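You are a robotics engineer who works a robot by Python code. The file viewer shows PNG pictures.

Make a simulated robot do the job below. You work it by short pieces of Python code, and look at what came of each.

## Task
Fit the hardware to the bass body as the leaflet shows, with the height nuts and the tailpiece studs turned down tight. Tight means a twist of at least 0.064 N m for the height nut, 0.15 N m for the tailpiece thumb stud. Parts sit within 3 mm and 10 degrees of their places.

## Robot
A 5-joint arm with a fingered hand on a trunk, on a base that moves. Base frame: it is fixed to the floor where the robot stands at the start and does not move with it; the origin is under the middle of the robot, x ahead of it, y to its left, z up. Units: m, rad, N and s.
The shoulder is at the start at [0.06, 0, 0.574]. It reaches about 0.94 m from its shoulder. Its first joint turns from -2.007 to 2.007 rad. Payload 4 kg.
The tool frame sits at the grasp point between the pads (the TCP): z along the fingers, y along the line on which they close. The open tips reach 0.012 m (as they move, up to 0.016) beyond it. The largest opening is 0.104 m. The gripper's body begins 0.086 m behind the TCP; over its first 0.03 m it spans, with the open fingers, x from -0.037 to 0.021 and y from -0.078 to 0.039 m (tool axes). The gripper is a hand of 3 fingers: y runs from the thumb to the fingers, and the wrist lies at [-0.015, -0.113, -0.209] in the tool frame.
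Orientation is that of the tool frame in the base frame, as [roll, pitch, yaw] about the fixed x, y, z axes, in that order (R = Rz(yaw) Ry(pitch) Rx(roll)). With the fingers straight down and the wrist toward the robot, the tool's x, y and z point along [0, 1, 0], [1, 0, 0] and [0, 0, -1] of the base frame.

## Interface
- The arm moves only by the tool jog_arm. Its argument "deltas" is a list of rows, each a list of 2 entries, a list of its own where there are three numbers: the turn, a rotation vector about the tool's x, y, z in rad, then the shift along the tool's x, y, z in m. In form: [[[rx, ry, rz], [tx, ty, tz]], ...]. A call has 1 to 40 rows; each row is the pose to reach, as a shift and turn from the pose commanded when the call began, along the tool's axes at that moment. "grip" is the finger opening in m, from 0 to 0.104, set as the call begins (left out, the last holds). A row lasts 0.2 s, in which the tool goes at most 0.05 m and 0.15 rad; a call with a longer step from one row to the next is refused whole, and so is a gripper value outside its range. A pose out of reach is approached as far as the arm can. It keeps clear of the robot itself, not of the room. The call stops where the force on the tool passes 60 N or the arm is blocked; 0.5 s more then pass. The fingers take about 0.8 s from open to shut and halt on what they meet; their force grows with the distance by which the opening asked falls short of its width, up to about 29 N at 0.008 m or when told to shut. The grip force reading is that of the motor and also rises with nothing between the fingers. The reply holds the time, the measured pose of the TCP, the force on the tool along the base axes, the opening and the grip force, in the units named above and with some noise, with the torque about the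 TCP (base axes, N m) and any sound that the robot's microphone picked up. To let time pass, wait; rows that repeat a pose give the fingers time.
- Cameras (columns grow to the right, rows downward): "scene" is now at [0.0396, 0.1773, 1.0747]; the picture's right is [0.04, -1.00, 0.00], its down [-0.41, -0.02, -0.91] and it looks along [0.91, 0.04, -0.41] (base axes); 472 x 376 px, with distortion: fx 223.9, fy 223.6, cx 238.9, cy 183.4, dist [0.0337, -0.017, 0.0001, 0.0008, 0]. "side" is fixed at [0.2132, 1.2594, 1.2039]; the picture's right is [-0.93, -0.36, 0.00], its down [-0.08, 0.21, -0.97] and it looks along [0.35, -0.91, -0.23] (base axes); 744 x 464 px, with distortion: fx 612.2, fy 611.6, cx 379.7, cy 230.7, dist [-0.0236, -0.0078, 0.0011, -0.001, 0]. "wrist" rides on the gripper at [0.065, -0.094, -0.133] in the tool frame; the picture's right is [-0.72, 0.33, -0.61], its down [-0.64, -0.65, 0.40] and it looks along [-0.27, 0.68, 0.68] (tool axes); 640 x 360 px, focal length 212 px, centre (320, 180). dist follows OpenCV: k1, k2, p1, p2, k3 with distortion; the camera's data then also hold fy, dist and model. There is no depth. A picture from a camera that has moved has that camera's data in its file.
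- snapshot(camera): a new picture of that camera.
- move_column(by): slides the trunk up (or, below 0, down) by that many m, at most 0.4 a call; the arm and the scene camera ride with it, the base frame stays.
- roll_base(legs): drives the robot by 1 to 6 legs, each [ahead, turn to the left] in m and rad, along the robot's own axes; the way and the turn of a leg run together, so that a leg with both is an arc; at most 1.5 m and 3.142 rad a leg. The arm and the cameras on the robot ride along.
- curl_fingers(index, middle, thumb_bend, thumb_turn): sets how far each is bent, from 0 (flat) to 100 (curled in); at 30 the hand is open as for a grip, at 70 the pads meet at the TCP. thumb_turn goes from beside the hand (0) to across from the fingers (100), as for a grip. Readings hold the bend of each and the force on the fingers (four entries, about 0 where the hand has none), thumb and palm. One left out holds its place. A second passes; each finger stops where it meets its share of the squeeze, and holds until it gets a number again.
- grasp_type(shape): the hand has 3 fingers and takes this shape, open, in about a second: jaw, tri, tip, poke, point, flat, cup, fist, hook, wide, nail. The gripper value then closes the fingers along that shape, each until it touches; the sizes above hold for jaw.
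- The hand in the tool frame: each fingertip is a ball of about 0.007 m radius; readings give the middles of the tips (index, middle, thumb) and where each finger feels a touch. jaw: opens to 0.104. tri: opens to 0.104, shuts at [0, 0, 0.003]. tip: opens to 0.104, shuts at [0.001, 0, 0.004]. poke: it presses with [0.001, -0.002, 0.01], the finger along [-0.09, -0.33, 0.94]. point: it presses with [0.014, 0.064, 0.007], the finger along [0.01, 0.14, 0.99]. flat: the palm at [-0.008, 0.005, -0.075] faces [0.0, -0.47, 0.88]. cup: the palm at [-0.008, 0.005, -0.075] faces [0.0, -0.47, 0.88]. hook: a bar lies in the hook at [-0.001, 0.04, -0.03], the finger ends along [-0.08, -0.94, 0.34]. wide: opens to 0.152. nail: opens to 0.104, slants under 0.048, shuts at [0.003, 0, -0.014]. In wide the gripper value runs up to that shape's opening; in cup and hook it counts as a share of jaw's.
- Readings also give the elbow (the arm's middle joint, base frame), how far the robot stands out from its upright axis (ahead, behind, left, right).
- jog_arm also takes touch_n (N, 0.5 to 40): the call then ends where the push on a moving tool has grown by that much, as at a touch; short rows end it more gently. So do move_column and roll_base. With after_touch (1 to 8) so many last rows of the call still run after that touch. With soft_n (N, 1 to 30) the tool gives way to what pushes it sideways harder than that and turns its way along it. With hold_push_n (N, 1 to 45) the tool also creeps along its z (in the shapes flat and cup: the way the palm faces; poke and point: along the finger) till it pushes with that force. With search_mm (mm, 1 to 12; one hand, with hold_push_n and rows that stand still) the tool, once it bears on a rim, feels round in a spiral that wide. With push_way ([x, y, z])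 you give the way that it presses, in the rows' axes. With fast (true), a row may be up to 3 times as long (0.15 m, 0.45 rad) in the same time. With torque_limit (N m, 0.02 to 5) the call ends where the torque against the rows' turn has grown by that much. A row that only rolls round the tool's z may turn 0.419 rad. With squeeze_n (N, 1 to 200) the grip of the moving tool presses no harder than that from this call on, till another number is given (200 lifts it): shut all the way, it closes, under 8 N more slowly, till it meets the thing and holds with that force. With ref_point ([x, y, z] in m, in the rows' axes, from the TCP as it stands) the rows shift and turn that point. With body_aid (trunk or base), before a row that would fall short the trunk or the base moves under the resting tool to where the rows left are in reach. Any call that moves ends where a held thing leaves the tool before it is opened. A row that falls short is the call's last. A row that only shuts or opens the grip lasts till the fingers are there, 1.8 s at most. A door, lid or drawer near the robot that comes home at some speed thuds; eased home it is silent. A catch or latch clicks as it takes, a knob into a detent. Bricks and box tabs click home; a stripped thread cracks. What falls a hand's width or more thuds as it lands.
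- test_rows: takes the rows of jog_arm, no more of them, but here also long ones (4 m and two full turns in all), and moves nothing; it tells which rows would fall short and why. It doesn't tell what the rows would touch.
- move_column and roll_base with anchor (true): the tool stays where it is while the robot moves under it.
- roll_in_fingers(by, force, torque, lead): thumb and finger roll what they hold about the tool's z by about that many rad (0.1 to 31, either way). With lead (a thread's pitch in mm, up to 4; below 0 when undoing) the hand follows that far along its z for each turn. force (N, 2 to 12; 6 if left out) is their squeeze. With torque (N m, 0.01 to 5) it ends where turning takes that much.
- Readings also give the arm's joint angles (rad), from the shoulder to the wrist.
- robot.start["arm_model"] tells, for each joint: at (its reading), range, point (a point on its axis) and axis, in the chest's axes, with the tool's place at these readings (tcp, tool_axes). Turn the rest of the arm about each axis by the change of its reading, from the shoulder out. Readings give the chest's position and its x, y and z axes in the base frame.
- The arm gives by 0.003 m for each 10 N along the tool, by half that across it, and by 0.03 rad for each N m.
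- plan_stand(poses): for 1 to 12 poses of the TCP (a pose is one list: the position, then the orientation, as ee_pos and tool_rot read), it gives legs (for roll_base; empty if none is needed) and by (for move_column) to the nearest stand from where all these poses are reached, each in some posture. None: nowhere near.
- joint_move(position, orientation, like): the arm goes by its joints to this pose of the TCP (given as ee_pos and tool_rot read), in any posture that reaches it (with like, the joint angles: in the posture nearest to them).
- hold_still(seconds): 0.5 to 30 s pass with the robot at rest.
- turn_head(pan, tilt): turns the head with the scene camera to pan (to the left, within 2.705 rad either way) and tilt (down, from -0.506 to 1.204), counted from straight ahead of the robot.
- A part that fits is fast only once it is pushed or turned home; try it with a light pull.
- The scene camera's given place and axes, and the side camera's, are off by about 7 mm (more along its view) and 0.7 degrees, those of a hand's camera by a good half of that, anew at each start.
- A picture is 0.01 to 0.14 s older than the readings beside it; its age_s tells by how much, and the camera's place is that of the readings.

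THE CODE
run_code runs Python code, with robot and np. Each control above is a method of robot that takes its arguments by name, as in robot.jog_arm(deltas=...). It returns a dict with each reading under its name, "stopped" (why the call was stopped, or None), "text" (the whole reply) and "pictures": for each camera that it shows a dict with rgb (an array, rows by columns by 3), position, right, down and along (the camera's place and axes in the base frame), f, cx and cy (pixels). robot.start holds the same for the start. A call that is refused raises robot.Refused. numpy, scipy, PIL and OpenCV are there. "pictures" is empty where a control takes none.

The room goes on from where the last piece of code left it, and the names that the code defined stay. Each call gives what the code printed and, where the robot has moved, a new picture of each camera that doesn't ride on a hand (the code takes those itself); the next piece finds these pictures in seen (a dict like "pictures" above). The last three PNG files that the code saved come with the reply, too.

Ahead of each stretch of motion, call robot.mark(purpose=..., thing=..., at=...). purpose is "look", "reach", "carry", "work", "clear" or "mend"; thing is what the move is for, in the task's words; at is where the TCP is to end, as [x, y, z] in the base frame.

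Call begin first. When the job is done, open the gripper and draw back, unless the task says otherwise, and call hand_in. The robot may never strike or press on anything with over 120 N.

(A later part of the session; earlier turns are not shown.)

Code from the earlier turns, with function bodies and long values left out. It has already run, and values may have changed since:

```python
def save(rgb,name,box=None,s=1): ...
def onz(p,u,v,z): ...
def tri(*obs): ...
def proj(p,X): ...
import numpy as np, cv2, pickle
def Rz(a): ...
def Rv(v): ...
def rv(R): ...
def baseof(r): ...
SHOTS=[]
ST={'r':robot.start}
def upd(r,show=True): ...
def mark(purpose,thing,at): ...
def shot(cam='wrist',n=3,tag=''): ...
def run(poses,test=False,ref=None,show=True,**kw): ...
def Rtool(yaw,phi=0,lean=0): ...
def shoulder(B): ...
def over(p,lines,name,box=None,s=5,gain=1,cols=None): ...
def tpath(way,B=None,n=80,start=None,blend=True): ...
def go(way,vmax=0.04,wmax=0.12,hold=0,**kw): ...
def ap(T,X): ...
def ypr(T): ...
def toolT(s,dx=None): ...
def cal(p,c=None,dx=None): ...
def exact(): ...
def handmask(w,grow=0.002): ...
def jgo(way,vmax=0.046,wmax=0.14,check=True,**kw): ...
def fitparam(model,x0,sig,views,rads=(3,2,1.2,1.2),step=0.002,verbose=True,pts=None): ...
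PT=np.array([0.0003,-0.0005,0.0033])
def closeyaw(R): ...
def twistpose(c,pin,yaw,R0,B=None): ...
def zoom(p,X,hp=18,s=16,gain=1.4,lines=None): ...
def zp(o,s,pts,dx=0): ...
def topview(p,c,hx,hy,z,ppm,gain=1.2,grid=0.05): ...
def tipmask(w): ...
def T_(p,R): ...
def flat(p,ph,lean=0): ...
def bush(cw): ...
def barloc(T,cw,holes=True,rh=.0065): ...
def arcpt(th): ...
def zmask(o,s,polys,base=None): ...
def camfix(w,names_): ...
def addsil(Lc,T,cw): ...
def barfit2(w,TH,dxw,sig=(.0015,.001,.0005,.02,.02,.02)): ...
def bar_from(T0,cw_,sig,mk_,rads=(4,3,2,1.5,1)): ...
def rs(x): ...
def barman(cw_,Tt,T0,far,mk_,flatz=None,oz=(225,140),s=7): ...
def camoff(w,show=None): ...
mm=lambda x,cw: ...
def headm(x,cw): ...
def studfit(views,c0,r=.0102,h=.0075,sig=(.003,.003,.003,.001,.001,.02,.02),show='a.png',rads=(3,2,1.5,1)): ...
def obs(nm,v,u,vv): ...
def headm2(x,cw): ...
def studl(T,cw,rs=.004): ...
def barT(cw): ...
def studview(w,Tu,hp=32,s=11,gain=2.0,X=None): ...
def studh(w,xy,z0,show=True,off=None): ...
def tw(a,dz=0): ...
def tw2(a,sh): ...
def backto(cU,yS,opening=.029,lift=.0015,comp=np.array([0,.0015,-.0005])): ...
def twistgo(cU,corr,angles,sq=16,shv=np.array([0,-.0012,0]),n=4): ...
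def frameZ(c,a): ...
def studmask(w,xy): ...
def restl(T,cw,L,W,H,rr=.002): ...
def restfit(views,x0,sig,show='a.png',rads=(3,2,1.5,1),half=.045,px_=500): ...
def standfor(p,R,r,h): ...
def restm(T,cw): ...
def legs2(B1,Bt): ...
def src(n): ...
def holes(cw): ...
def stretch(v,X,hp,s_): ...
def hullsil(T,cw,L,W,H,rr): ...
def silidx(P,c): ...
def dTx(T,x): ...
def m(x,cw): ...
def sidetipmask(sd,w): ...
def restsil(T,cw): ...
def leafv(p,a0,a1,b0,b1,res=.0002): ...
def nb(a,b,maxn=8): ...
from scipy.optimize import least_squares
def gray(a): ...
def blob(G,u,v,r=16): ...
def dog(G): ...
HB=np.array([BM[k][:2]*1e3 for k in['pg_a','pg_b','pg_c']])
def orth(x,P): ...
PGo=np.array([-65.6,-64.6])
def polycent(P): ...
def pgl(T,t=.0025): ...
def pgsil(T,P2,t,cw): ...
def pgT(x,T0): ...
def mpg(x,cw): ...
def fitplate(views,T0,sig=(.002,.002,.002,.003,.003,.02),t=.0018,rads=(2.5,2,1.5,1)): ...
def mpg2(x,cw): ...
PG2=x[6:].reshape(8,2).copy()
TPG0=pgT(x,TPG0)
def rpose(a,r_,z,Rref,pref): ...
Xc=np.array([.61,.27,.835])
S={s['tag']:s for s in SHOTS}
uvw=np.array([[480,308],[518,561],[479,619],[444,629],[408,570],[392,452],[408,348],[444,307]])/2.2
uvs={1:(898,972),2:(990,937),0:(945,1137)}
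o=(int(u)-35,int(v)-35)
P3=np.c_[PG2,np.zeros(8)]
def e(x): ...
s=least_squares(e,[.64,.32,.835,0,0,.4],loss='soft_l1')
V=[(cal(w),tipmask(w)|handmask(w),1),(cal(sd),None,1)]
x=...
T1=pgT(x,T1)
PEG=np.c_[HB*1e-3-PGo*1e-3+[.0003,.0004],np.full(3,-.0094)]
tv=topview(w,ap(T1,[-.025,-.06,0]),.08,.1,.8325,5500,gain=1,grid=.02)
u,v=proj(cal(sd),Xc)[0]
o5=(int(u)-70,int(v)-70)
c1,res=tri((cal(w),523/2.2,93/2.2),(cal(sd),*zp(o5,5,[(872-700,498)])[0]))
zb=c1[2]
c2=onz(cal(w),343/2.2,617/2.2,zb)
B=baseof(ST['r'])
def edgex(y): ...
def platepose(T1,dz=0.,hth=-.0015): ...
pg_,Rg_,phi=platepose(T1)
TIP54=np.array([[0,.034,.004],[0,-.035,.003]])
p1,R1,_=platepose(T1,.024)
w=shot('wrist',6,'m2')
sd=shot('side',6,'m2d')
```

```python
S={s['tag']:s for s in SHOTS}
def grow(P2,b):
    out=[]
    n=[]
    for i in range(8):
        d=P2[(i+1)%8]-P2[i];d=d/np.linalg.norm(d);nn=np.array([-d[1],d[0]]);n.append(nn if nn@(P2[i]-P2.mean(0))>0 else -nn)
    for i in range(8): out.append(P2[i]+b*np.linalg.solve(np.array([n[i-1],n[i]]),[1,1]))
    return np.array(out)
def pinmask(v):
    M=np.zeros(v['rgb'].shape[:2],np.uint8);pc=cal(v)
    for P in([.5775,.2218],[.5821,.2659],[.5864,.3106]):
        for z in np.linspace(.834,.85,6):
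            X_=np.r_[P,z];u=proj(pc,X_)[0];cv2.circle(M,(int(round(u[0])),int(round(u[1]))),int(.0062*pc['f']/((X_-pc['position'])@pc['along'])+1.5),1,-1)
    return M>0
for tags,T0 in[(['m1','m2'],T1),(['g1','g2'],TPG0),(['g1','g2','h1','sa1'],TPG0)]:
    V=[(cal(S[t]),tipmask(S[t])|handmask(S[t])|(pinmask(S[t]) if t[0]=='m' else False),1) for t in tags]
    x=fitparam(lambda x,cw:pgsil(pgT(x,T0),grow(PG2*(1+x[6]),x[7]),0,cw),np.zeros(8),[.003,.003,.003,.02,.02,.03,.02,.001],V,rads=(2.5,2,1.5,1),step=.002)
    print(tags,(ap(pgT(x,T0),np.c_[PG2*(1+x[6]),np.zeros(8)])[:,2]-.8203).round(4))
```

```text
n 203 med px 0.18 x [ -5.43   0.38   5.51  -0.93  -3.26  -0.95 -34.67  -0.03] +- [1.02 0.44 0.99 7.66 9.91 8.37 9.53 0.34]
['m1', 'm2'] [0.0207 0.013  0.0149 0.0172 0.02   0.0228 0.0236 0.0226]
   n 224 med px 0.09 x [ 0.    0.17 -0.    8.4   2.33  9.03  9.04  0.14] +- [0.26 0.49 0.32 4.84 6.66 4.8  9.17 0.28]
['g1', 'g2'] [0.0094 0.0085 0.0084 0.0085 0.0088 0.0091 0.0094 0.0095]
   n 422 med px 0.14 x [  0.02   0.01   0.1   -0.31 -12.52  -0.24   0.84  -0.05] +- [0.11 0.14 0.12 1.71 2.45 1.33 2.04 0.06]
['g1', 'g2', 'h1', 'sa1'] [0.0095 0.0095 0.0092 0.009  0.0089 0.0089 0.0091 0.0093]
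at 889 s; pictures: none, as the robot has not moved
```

```python
w=S['m2'];sd=S['m2d']
def pinmask(v):
    M=np.zeros(v['rgb'].shape[:2],np.uint8);pc=cal(v)
    for P in([.5775,.2218],[.5821,.2659],[.5864,.3106]):
        for z in np.linspace(.834,.85,6):
            X_=np.r_[P,z];u=proj(pc,X_)[0];cv2.circle(M,(int(round(u[0])),int(round(u[1]))),int(.0062*pc['f']/((X_-pc['position'])@pc['along'])+1.5),1,-1)
    return M>0
V=[(cal(w),tipmask(w)|handmask(w)|pinmask(w),1),(cal(S['m1d']),pinmask(S['m1d']),.7)]
x=fitparam(lambda x,cw:pgsil(pgT(x,T1),PG2,0 if np.linalg.norm(cw-cal(sd)['position'])>.1 else .0015,cw),np.zeros(6),[.003,.003,.003,.03,.03,.03],V,rads=(2.5,2,1.5,1),step=.002);T2=pgT(x,T1)
print(ypr(T2[:3,:3]));print('corners',(ap(T2,P3)-[0,0,.8203]).round(4));print('peg tips',(ap(T2,PEG)-[0,0,.8203]).round(4))
c2n=onz(cal(w),160+434/4,60+884/4,zb);c1n=onz(cal(w),160+343/4,60+0/4,zb);print(c2n,c1n,edgex(c1n[1]))
pg_,Rg_,phi=platepose(T2);tp=ap(T_(pg_,Rg_),TIP54);print(tp-[0,0,.8203],'room',(tp[1,0]-edgex(tp[1,1])-(c2n[0]-c2[0]))*1e3)
print(ap(np.linalg.inv(T2),tp)*1e3)
```

```text
n 198 med px 0.07 x [-0.05  1.26  0.93  2.89 -3.57  3.17] +- [0.27 0.15 0.24 3.06 3.29 3.65]
[27.8475  6.4434  4.3979]
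corners [[0.6153 0.3129 0.0156]
 [0.6662 0.2146 0.0071]
 [0.649  0.1919 0.0091]
 [0.6316 0.1916 0.0114]
 [0.6118 0.2145 0.0145]
 [0.594  0.2529 0.0175]
 [0.5906 0.2871 0.0185]
 [0.5998 0.307  0.0176]]
peg tips [[0.6077 0.2947 0.0068]
 [0.604  0.2544 0.0067]
 [0.6419 0.2112 0.0009]]
[0.5951 0.2001 0.8333] [0.6116 0.374  0.8333] 0.6107336423567699
[[0.6597 0.2514 0.008 ]
 [0.6052 0.2094 0.0135]] room 9.330482518250193
[[ 11.2675 -75.4369  -0.5668]
 [-56.7095 -87.2562  -1.7645]]
at 889 s; pictures: none, as the robot has not moved
```

```python
T2[2,3]-=.0005
pg_,Rg_,phi=platepose(T2);p0,R0=exact();print((pg_-p0)*1e3)
hs=[.020,.015,.010,.006,.0035,.002,.001,0,-.0008,-.0014]
r=run([(pg_+[0,0,h]+(p0-pg_)*[1,1,0]*max(0,(h-.010)/.015),Rg_) for h in hs],ref=(p0,R0),touch_n=2)
p,R=exact();print((p-pg_)*1e3,r['stopped'])
w=shot('wrist',6,'m3');sd=shot('side',6,'m3d')
tp=ap(toolT(w),np.array(w['state']['fingertips'])[[0,2]]);print(tp-[0,0,.8203],ap(np.linalg.inv(T2),tp)*1e3)
save(np.hstack([np.asarray(zoom(v,ap(T2,[-.025,-.075,0]),hp,s_,1.3,lambda cw:pgsil(T2,PG2,0,cw))[0]) for v,hp,s_ in[(w,64,6),(sd,32,12)]]),'a.png')
```

```text
[ -0.0124  -0.4312 -24.5059]
t 892.0 F [-0.4, -0.4, 2.0] T [0.01, -0.07, -0.02] gap 0.0535 gf 0.2 ff [2.3, 0.0, 0.0, 0.0, 0.1] q [ 0.883  0.253  2.171  0.093 -0.424] B [0.1482 0.0214 1.2037 0.9721]
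   >> touch: [[0.0033, 0.0365, 0.0121], -, -] | stopped in row 10: the force on the tool changed by as much as was asked; the commanded pose now lies on the row's line, as far along as the tool got
   err mm [ 1.7636 -0.973   2.6886] rot deg [ 0.0625 -0.074  -0.2408]
[ 1.6422 -1.0212  1.2593] stopped in row 10: the force on the tool changed by as much as was asked; the commanded pose now lies on the row's line, as far along as the tool got
[[0.6613 0.2505 0.0091]
 [0.6069 0.209  0.0141]] [[ 12.0636 -76.8341   1.2528]
 [-55.5604 -88.251   -0.5199]]
at 892 s; pictures: scene, side, a.png
```

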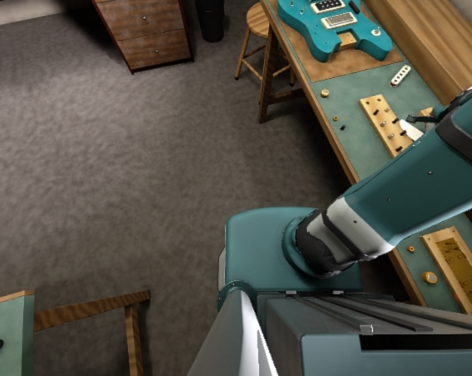

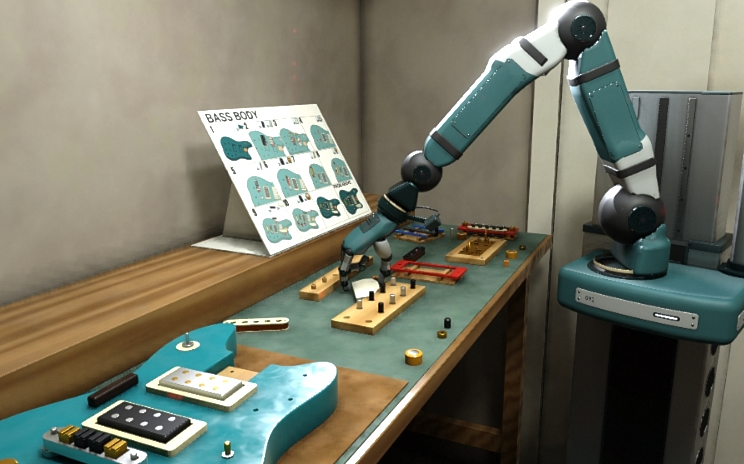

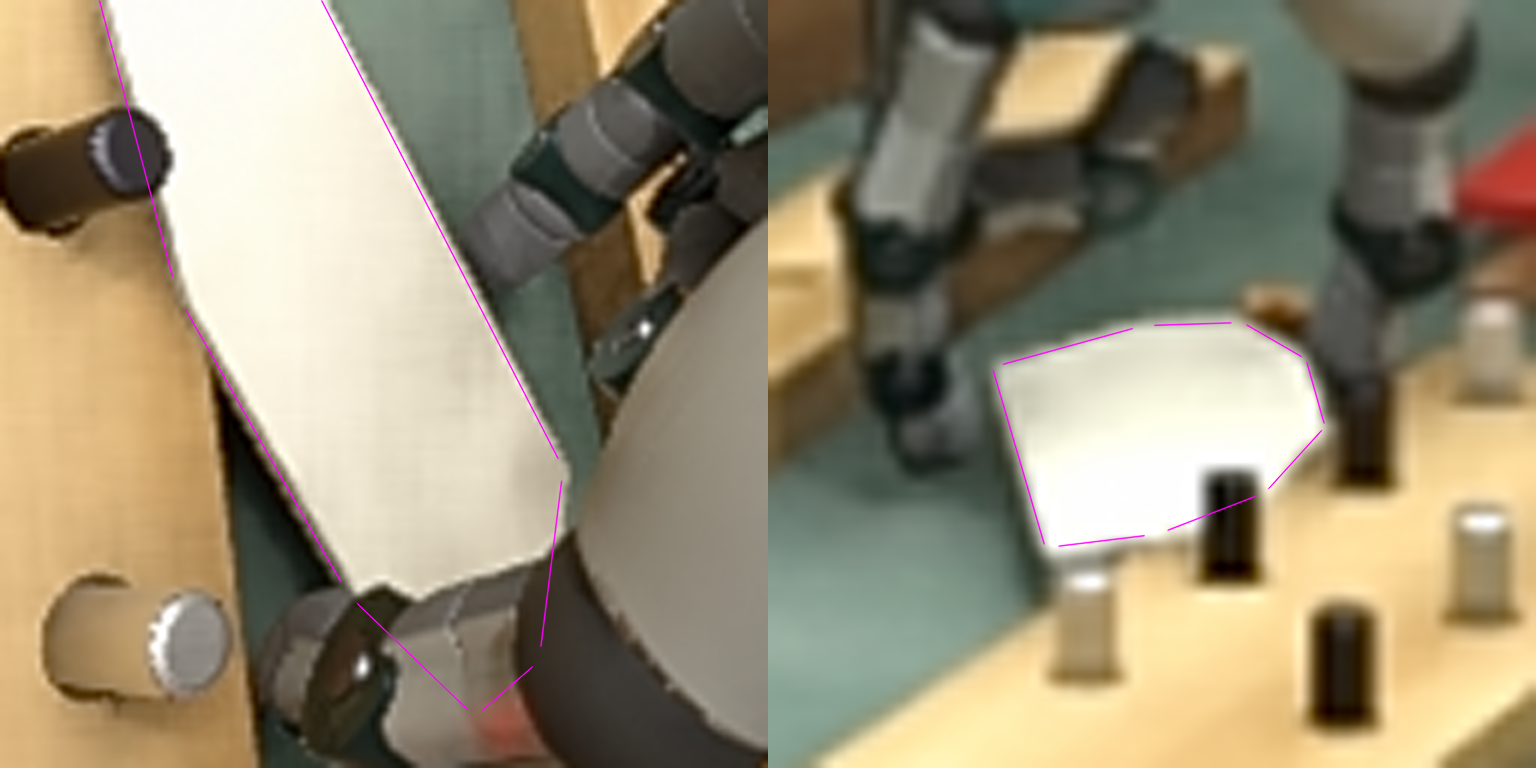

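```python
p0,R0=exact()
r=run([(p0+[0,0,.0003],R0)]*3,ref=(p0,R0),grip=0,squeeze_n=5)
print(r['fingertips'])
w=shot('wrist',4,'m4')
Tg=fitplate([w],T2,t=0.,sig=(.002,.002,.001,.02,.02,.04))
print(ap(np.linalg.inv(Tg)@toolT(w),np.array(w['state']['fingertips'])[[0,2]])*1e3)
```

```text
t 893.5 F [0.2, -0.2, 0.0] T [0.02, -0.05, -0.03] gap 0.046 gf 5.0 ff [4.7, 0.0, 0.0, 0.0, 4.3] q [ 0.883  0.255  2.171  0.094 -0.426] B [0.1483 0.0215 1.2037 0.9721]
   >> mean force: [0.26, 0.26, 0.73] | touch: [[-0.0002, 0.0249, 0.004], -, [0.0006, -0.0246, 0.0035]]
   err mm [-0.2787  0.0482 -1.0707] rot deg [-0.0209  0.1586 -0.09  ]
[[-0.0012, 0.0296, 0.004], [-0.0078, -0.0043, -0.0532], [0.0005, -0.0322, 0.0033]]
   n 84 med px 0.09 x [ 0.53  1.47  1.18  5.37 -9.21 13.39] +- [ 0.93  0.2   0.65 10.7   8.89 14.26]
[[  5.8585 -80.1133  -0.7459]
 [-55.4345 -88.1185  -2.0496]]
at 893 s; pictures: scene, side
```

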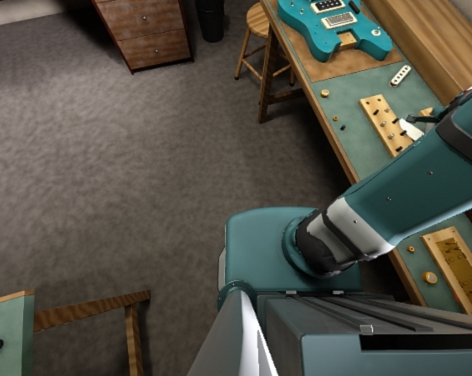

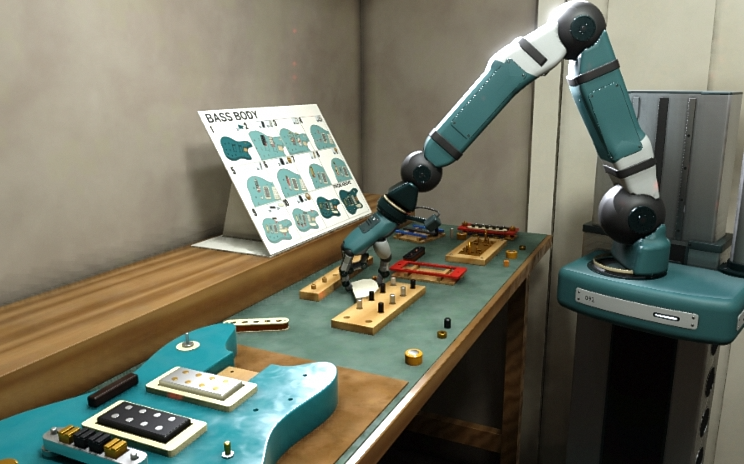

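```python
p0,R0=exact();S={s['tag']:s for s in SHOTS}
TH4=np.linalg.inv(toolT(S['m4']))@Tg
r=run([(p0+[.0005*k,0,z],R0) for k,z in enumerate((.002,.006,.010,.012))],ref=(p0,R0))
print(r['touch'],r['fingertips'])
w=shot('wrist',3,'m5')
def inhand(w,TH,sig=(.002,.002,.001,.1,.02,.05),rads=(3,2,1.5,1)):
    T=fitplate([w],toolT(w)@TH,t=0.,sig=sig,rads=rads);print('   tips in plate',(ap(np.linalg.inv(T)@toolT(w),np.array(ST['r']['fingertips'])[[0,2]])*1e3).round(1).tolist(),'ypr',ypr(T[:3,:3]).round(2));return np.linalg.inv(toolT(w))@T
TH5=inhand(w,TH4)
import time;time.sleep(1.5)
w2=shot('wrist',3,'m6');print(w['state']['t'],w2['state']['t'])
TH6=inhand(w2,TH5)
save(np.hstack([np.asarray(zoom(v,ap(toolT(v),[0.01,0,0]),80,3,1.,lambda cw:pgsil(toolT(v)@TH4,PG2,0,cw))[0]) for v in(S['m4'],w,w2)]),'a.png')
```

```text
t 894.7 F [0.3, -0.3, -0.3] T [-0.04, -0.04, 0.03] gap 0.0445 gf 4.5 ff [4.5, 0.0, 0.1, 0.0, 4.6] q [ 0.883  0.232  2.159  0.129 -0.426] B [0.1483 0.0215 1.2037 0.9721]
   >> touch: [[0.0001, 0.025, 0.0029], -, [-0.0003, -0.0262, 0.0025]]
   err mm [-1.173   0.3557 -0.1122] rot deg [-0.0443  0.1345 -0.0965]
[[0.0001, 0.025, 0.0029], None, [-0.0003, -0.0262, 0.0025]] [[-0.0012, 0.0296, 0.004], [-0.0077, -0.0028, -0.0578], [0.0005, -0.0322, 0.0033]]
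   n 80 med px 0.10 x [  -7.8     0.04   -4.34 -103.01    1.5    39.81] +- [ 0.91  0.23  0.71 14.44  9.94 17.44]
   tips in plate [[10.5, -80.6, -4.7], [-51.1, -86.0, -6.8]] ypr [30.86  5.93 -0.88]
894.7 894.7
   n 79 med px 0.07 x [ 1.29 -0.05 -1.14 -3.13 -4.42 -2.86] +- [ 0.89  0.2   0.7  13.4  10.39 15.89]
   tips in plate [[9.4, -80.5, -3.8], [-52.2, -86.0, -5.7]] ypr [30.7   5.67 -1.07]
at 895 s; pictures: scene, side, a.png
```

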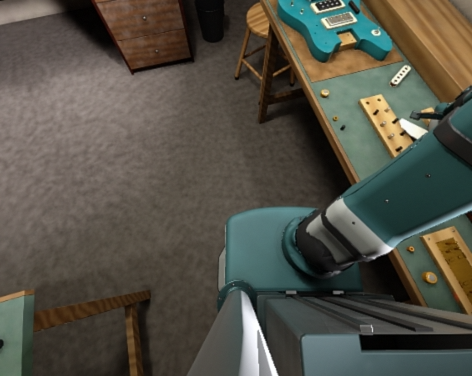

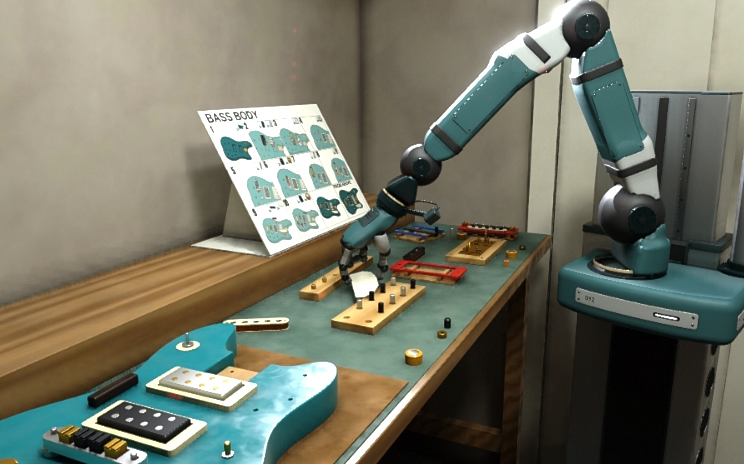

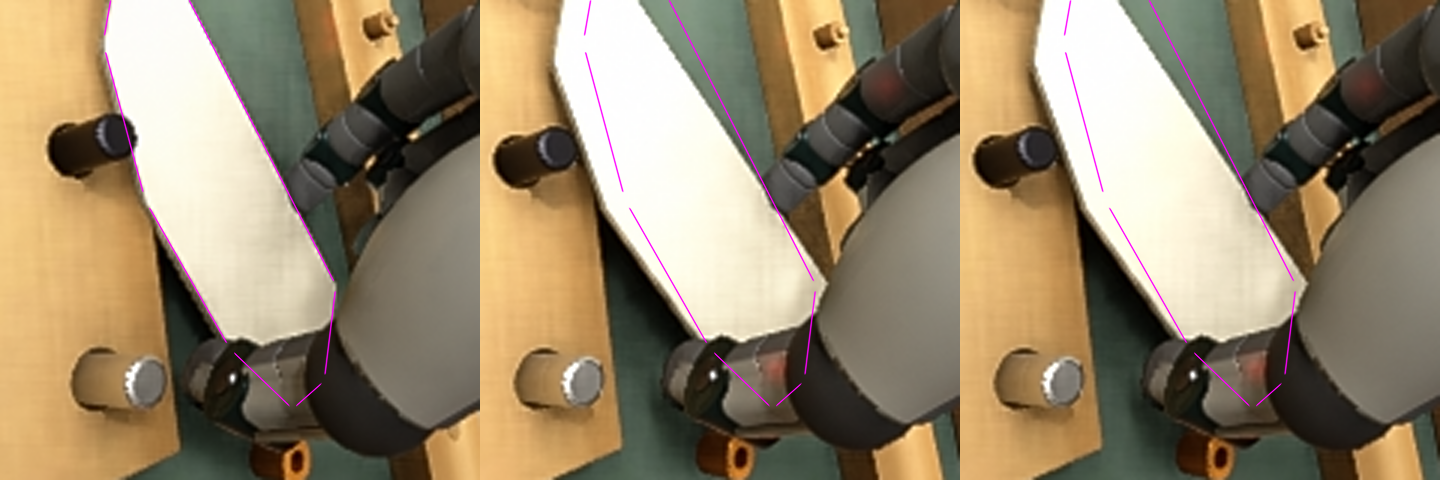

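```python
S={s['tag']:s for s in SHOTS};w=S['m6'];sd=shot('side',8,'m6d')
Tt=toolT(w);ft=np.array(ST['r']['fingertips'])
def pivT(a,TH=TH4,Tt=Tt):
    c=np.array([0,0,.0036]);D=T_(c-Rv([0,a,0])@c,Rv([0,a,0]));return Tt@D@TH
for a in(-.2,.2): print(a,ypr(pivT(a)[:3,:3]))
best=None
V=[(cal(w),tipmask(w)|handmask(w)|pinmask(w),1)]
x=fitparam(lambda x,cw:pgsil(pgT(x[1:],pivT(x[0])),PG2,0,cw),np.r_[-.16 if ypr(pivT(-.2)[:3,:3])[2]<ypr(pivT(.2)[:3,:3])[2] else .16,np.zeros(6)],[.1,.001,.001,.0005,1e-4,.01,.02],V,rads=(4,3,2,1),step=.002)
T6=pgT(x[1:],pivT(x[0]));print(ypr(T6[:3,:3]));print((ap(T6,P3)-[0,0,.8203]).round(4));print((ap(T6,PEG)-[0,0,.8203]).round(4))
print(ap(np.linalg.inv(T6)@Tt,ft[[0,2]])*1e3)
tv=topview(S['m1'],[.67,.37,0],.1,.15,.8203,3600,gain=1,grid=.02)
Tf=T_(np.zeros(3),Rz(np.radians(31)));Tf[:3,3]=np.array([.66,.385,.8296])-Tf[:3,:3]@[-.022,-.062,0]
def tvpoly(tv,P,c,hx,hy,ppm,col=(255,0,255)): cv2.polylines(tv,[np.c_[(c[1]+hy-P[:,1])*ppm,(c[0]+hx-P[:,0])*ppm].round().astype(np.int32)],True,col,1)
tvpoly(tv,ap(Tf,P3),[.67,.37],.1,.15,3600);tvpoly(tv,ap(T6,P3),[.67,.37],.1,.15,3600,(0,0,255))
tv2=topview(S['h1'],[.67,.37,0],.1,.15,.8203,3600,gain=1,grid=.02);tvpoly(tv2,ap(Tf,P3),[.67,.37],.1,.15,3600)
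save(np.vstack([tv,tv2]),'a.png')
```

```text
-0.2 [28.3397  4.1016 -6.541 ]
0.2 [29.1591  7.6631 16.1721]
   n 81 med px 0.07 x [-132.51   -0.81   -0.22    0.19   -0.    -11.88    6.62] +- [8.36 0.72 0.16 0.42 0.1  5.29 9.37]
[28.7896  4.059  -2.69  ]
[[0.6148 0.3139 0.0181]
 [0.6686 0.2169 0.0233]
 [0.6518 0.1939 0.0257]
 [0.6343 0.1933 0.0265]
 [0.6137 0.2157 0.0256]
 [0.5948 0.2536 0.0235]
 [0.5906 0.2876 0.0211]
 [0.5993 0.3077 0.0192]]
[[0.6085 0.2948 0.0104]
 [0.6058 0.2544 0.0135]
 [0.6451 0.2122 0.0152]]
[[  6.1306 -79.9238  -1.1808]
 [-55.2236 -87.5511  -1.5143]]
at 895 s; pictures: a.png
```

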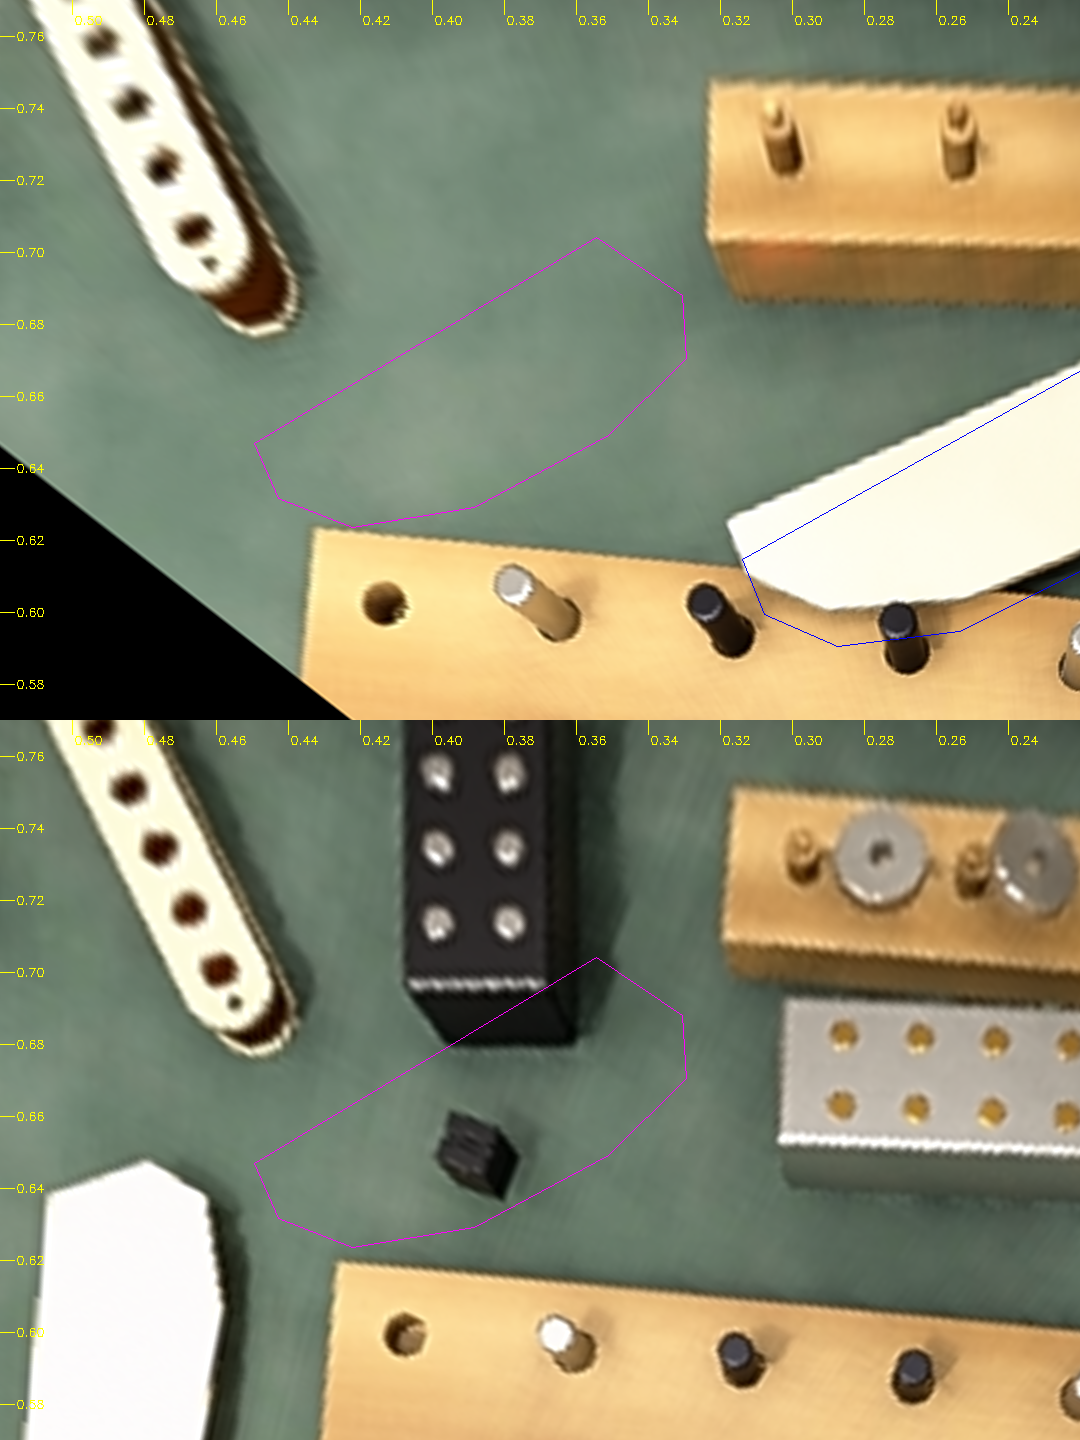

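```python
B=baseof(ST['r']);s2=shoulder(B)
cf=np.array([.660,.385,.8296]);yf=closeyaw(flat(cf,0)[1]);print('yaw for no slant',np.degrees(yf))
Tf=T_(np.zeros(3),Rz(yf));Tf[:3,3]=cf-Tf[:3,:3]@[-.022,-.062,0]
p0,R0=exact();c0=p0+R0@PT;pinp=ap(np.linalg.inv(T6),c0);print(pinp*1e3)
y0=closeyaw(R0);dy=yf-np.arctan2(T6[1,0],T6[0,0]);c3=ap(Tf,pinp);c3[2]=.8203+.0102;print(c0,c3,np.degrees(dy))
lean0=np.arcsin(-R0[2,1]);print(np.degrees(lean0))
def tpz(c,yaw,lean): return twistpose(np.array(c),PT,yaw,Rtool(yaw)@Rv([lean,0,0]))[:2]
way=[tpz(c0+[.016,.006,.003],y0-.02,lean0*.8),tpz(c0+[.022,.06,.004],y0-.03,lean0*.3),tpz(np.r_[c3[:2]-[.002,.012],c0[2]],y0+dy,0),tpz(c3,y0+dy,0)]
path=tpath(way) 
for p,R in path[::8]:
    T=T_(p,R)@np.linalg.inv(toolT(w))@T6;C=ap(T,P3);ix=ap(T_(p,R),ft[0])
    print(p.round(3),'V6/V7 over board edge',((C[[5,6,7],0]-edgex(C[[5,6,7],1]))*1e3).round(0),'V1',(C[1]-[0,0,.8203]).round(3),'index',(ix-[0,0,.8203]).round(3))
```

```text
yaw for no slant 30.576303368958065
[-23.866  -82.916   -1.1303]
[0.6341 0.2299 0.8429] [0.669  0.366  0.8305] 1.786727472559226
3.8020736931958523
[0.634 0.231 0.846] V6/V7 over board edge [ -5. -12.  -6.] V1 [0.669 0.217 0.023] index [0.659 0.247 0.02 ]
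[0.649 0.235 0.849] V6/V7 over board edge [10.  3. 10.] V1 [0.683 0.221 0.026] index [0.674 0.251 0.023]
[0.653 0.245 0.85 ] V6/V7 over board edge [12.  6. 14.] V1 [0.686 0.23  0.026] index [0.678 0.261 0.024]
[0.654 0.26  0.85 ] V6/V7 over board edge [13.  6. 14.] V1 [0.688 0.245 0.026] index [0.679 0.276 0.025]
[0.655 0.278 0.85 ] V6/V7 over board edge [12.  6. 14.] V1 [0.689 0.263 0.026] index [0.68  0.294 0.025]
[0.657 0.294 0.85 ] V6/V7 over board edge [12.  6. 14.] V1 [0.691 0.28  0.026] index [0.682 0.31  0.026]
[0.659 0.31  0.85 ] V6/V7 over board edge [13.  6. 13.] V1 [0.693 0.296 0.025] index [0.684 0.327 0.025]
[0.662 0.327 0.849] V6/V7 over board edge [14.  7. 14.] V1 [0.697 0.313 0.025] index [0.687 0.344 0.025]
[0.665 0.343 0.848] V6/V7 over board edge [15.  7. 14.] V1 [0.7   0.33  0.023] index [0.689 0.36  0.024]
[0.668 0.356 0.845] V6/V7 over board edge [16.  8. 14.] V1 [0.702 0.344 0.021] index [0.692 0.374 0.021]
at 895 s; pictures: none, as the robot has not moved
```

```python
way=[tpz(c0+[.0165,.005,.005],y0-.02,lean0*.8),tpz(c0+[.022,.06,.007],y0-.03,lean0*.3),tpz(np.r_[c3[:2]-[.002,.012],c0[2]+.002],y0+dy,0),tpz(c3+[0,0,.001],y0+dy,0)]
mark('mend','pickguard',way[-1][0])
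r=go(way,vmax=.018)
w=shot('wrist',6,'m7');sd=shot('side',6,'m7d')
print(ap(toolT(w),np.array(r['fingertips'])[[0,2]])-[0,0,.8203])
save(over(w,pgsil(Tf,PG2,0,cal(w)['position']),None,(120,30,460,360),3),'a.png')
```

```text
t 897.4 F [-0.6, -0.2, -0.3] T [0.0, 0.0, 0.02] gap 0.0437 gf 5.6 ff [4.8, 0.0, 0.0, 0.0, 4.9] q [ 0.691  0.445  1.89   0.141 -0.222] B [0.1484 0.0216 1.2037 0.9721]
   >> touch: [[-0.0004, 0.0248, 0.0041], -, [0.0011, -0.025, 0.0035]]
   at [0.6693 0.3663 0.8352] err mm [-0.0458 -0.158   0.3743] deg [ 0.1241 -0.4259  0.0903]
[[0.6936 0.385  0.0109]
 [0.6462 0.3467 0.0118]]
at 897 s; pictures: scene, side, a.png
```

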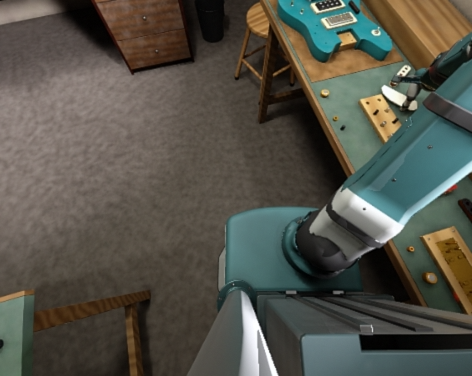

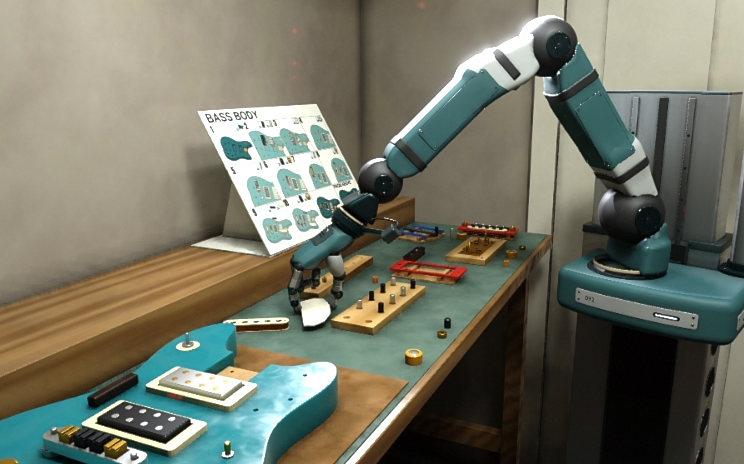

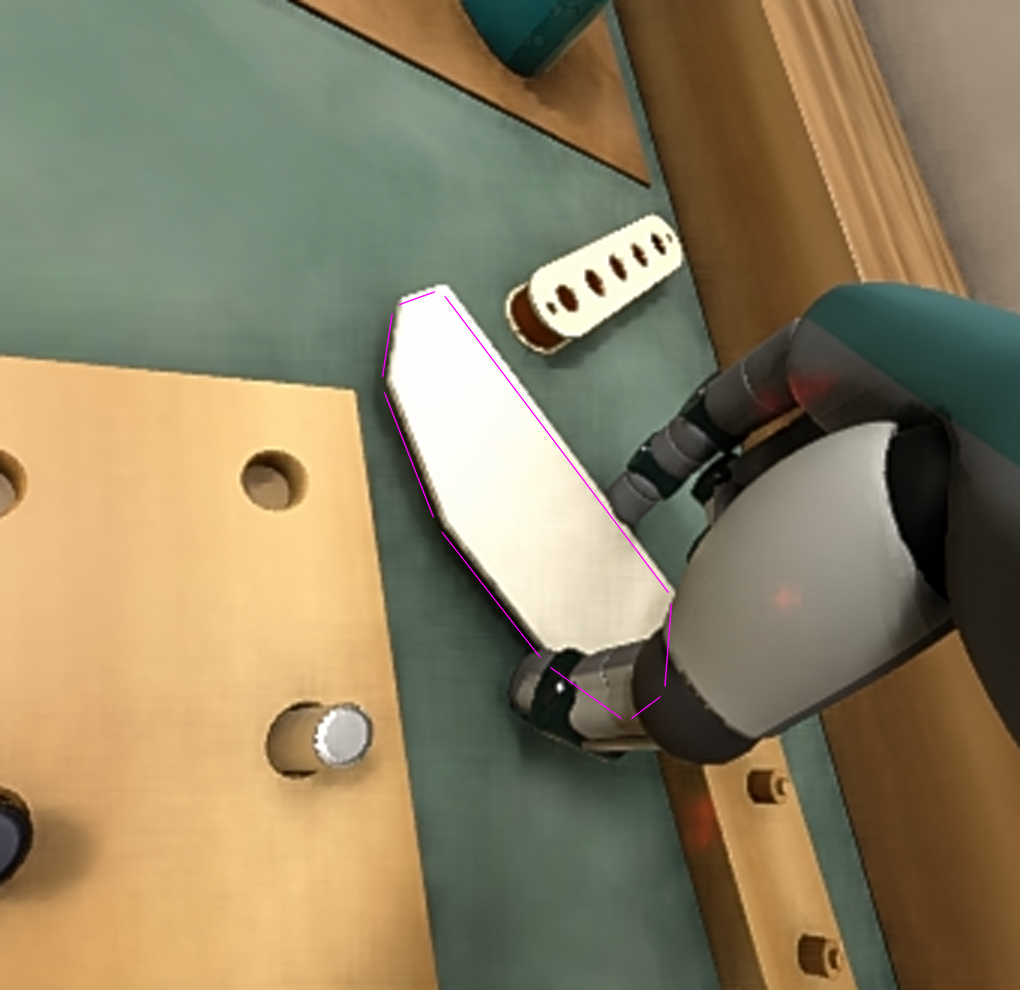

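```python
p0,R0=exact()
pj,Rj=flat(cf+[-.0015,-.0008,.040],0)
r=run([(p0-[0,0,.0012],R0),(p0-[0,0,.0014],R0)],ref=(p0,R0))
p0,R0=exact()
r=run([(p0,R0),(p0+[0,0,.001],R0),(p0+(pj-p0)*[.1,.1,.35],R0),(p0+(pj-p0)*[.6,.6,.8],Rv(rv(Rj@R0.T)*.6)@R0),(pj,Rj)],ref=(p0,R0),grip=.058)
r=upd(robot.grasp_type(shape='jaw'));print(r['fingertips'])
w=shot('wrist',6,'m8');sd=shot('side',6,'m8d')
V=[(cal(w),tipmask(w)|handmask(w),1),(cal(sd),None,.7)]
x=fitparam(lambda x,cw:pgsil(pgT(x,Tf),PG2,0 if np.linalg.norm(cw-cal(sd)['position'])>.1 else .0015,cw),np.zeros(6),[.003,.003,.0005,.002,.002,.04],V,rads=(3,2,1.5,1),step=.002);T8=pgT(x,Tf)
print(ypr(T8[:3,:3]))
save(np.hstack([np.asarray(zoom(v,ap(T8,[-.025,-.06,0]),hp,s_,1.,lambda cw:pgsil(T8,PG2,0,cw))[0]) for v,hp,s_ in[(w,96,4),(sd,32,12)]]),'a.png')
```

```text
t 898.0 F [-0.8, -0.2, -0.4] T [0.01, 0.0, 0.0] gap 0.0437 gf 5.3 ff [4.7, 0.0, 0.0, 0.0, 4.7] q [ 0.691  0.447  1.892  0.138 -0.222] B [0.1483 0.0216 1.2037 0.9721]
   >> touch: [[0.0012, 0.0247, 0.0046], -, [0.001, -0.0255, 0.0028]]
   err mm [-0.3835 -0.6123  0.3152] rot deg [-0.0002 -0.0301  0.0225]
t 900.1 F [-0.3, 0.8, 0.4] T [0.01, -0.03, 0.01] gap 0.0605 gf 0.1 ff [0.1, 0.0, 0.0, 0.0, 0.0] q [0.67  0.387 1.847 0.265 0.007] B [0.1483 0.0215 1.2037 0.9721]
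   err mm [0.3169 0.0039 0.5   ] rot deg [-0.0636  0.3343 -0.2587]
t 901.0 F [-0.4, -0.1, -0.3] T [0.0, -0.01, -0.03] gap 0.0952 gf 0.0 ff [0.0, 0.1, 0.0, 0.0, 0.0] q [0.67  0.389 1.845 0.267 0.002] B [0.1483 0.0216 1.2037 0.9721]
[[0.0061, 0.0545, 0.0037], [-0.0107, 0.0521, 0.0036], [0.0001, -0.0595, 0.0029]]
   n 223 med px 0.10 x [-0.27  0.16  0.44 -1.36 -1.54  4.36] +- [0.16 0.14 0.18 1.71 1.87 2.45]
[30.8262 -0.088  -0.0779]
at 904 s; pictures: scene, side, a.png
```

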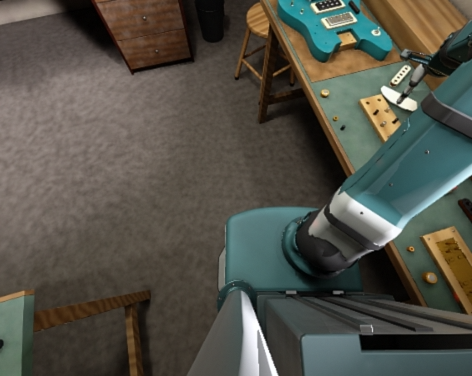

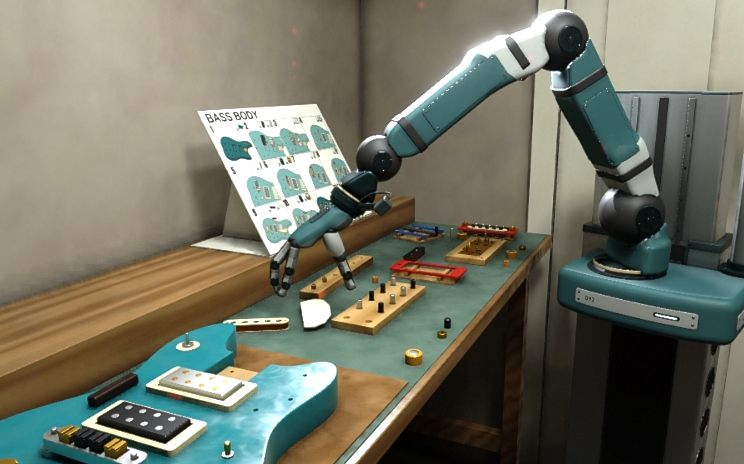

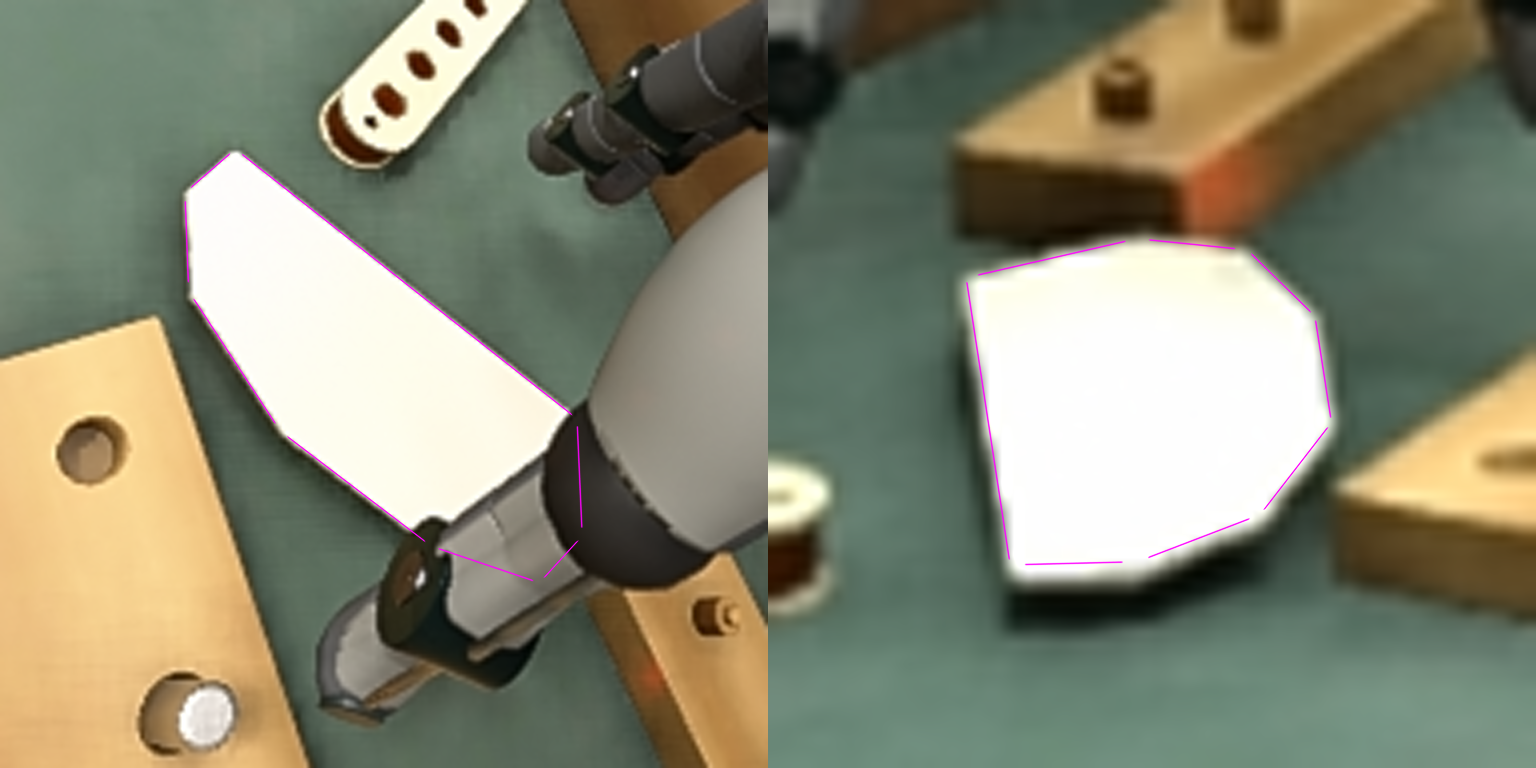

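```python
T8[:3,:3]=Rz(np.arctan2(T8[1,0],T8[0,0]));y8=np.arctan2(T8[1,0],T8[0,0])
PJ=np.array([0,0,.0036]);cg_=ap(T8,[-.0237,-.061,0]);cg_[2]=.8203+.0088
pg_,Rg_,phi=twistpose(cg_,PJ,y8,Rtool(y8)@Rv([-.010,0,0]));print(np.degrees(phi))
p0,R0=exact();print((pg_-p0)*1e3)
mark('mend','pickguard',pg_)
r=run([(pg_+[0,0,h]+(p0-pg_)*[1,1,0]*max(0,(h-.015)/.026),Rg_) for h in(.039,.034,.024,.012,.006)],ref=(p0,R0),grip=.057)
p0,R0=exact();print((pg_-p0)*1e3)
r=run([(pg_+[0,0,h],Rg_) for h in(.0035,.002,.001,0,-.0008,-.0016,-.0024,-.003)],ref=(p0,R0),touch_n=2.5)
p,R=exact();print((p-pg_)*1e3,r['stopped'],r['fingertips'])
w=shot('wrist',6,'m9');sd=shot('side',6,'m9d')
tp=ap(toolT(w),np.array(w['state']['fingertips']));print(tp-[0,0,.8203],ap(np.linalg.inv(T8),tp)*1e3)
save(np.hstack([np.asarray(zoom(v,ap(T8,[-.025,-.06,0]),hp,s_,1.3,lambda cw:pgsil(T8,PG2,0,cw))[0]) for v,hp,s_ in[(w,96,4),(sd,32,12)]]),'a.png')
```

```text
-0.0873444966373072
[ -1.3716   0.2069 -40.1648]
t 907.4 F [1.3, 0.7, -0.3] T [0.01, 0.0, -0.01] gap 0.0562 gf 0.0 ff [0.0, 0.0, 0.1, 0.0, 0.1] q [0.668 0.442 1.887 0.161 0.002] B [0.1483 0.0216 1.2037 0.9721]
   err mm [-0.5627 -0.2289 -0.7998] rot deg [ 0.0538  0.1925 -0.1604]
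[ 0.377   0.0522 -5.1105]
t 909.5 F [-0.9, -1.1, 1.5] T [-0.01, 0.05, 0.0] gap 0.0567 gf 0.1 ff [0.1, 0.1, 0.0, 0.1, 0.9] q [ 0.668  0.452  1.89   0.143 -0.009] B [0.1483 0.0215 1.2037 0.972 ]
   >> touch: [-, -, [0.0041, -0.0406, 0.0121]] | stopped in row 8: the force on the tool changed by as much as was asked; the commanded pose now lies on the row's line, as far along as the tool got
   err mm [1.1373 1.2711 2.8002] rot deg [-0.1239 -0.1807  0.241 ]
[ 1.0558 -0.0761 -0.6428] stopped in row 8: the force on the tool changed by as much as was asked; the commanded pose now lies on the row's line, as far along as the tool got [[0.0058, 0.0358, 0.0034], [-0.0113, 0.0362, 0.0033], [0.0, -0.0362, 0.0018]]
[[0.6867 0.4084 0.0087]
 [0.6959 0.394  0.0089]
 [0.628  0.3663 0.0095]] [[ 12.9445 -55.6749  -1.0132]
 [ 13.4111 -72.7724  -0.8182]
 [-59.0454 -61.7559  -0.1934]]
at 910 s; pictures: scene, side, a.png
```

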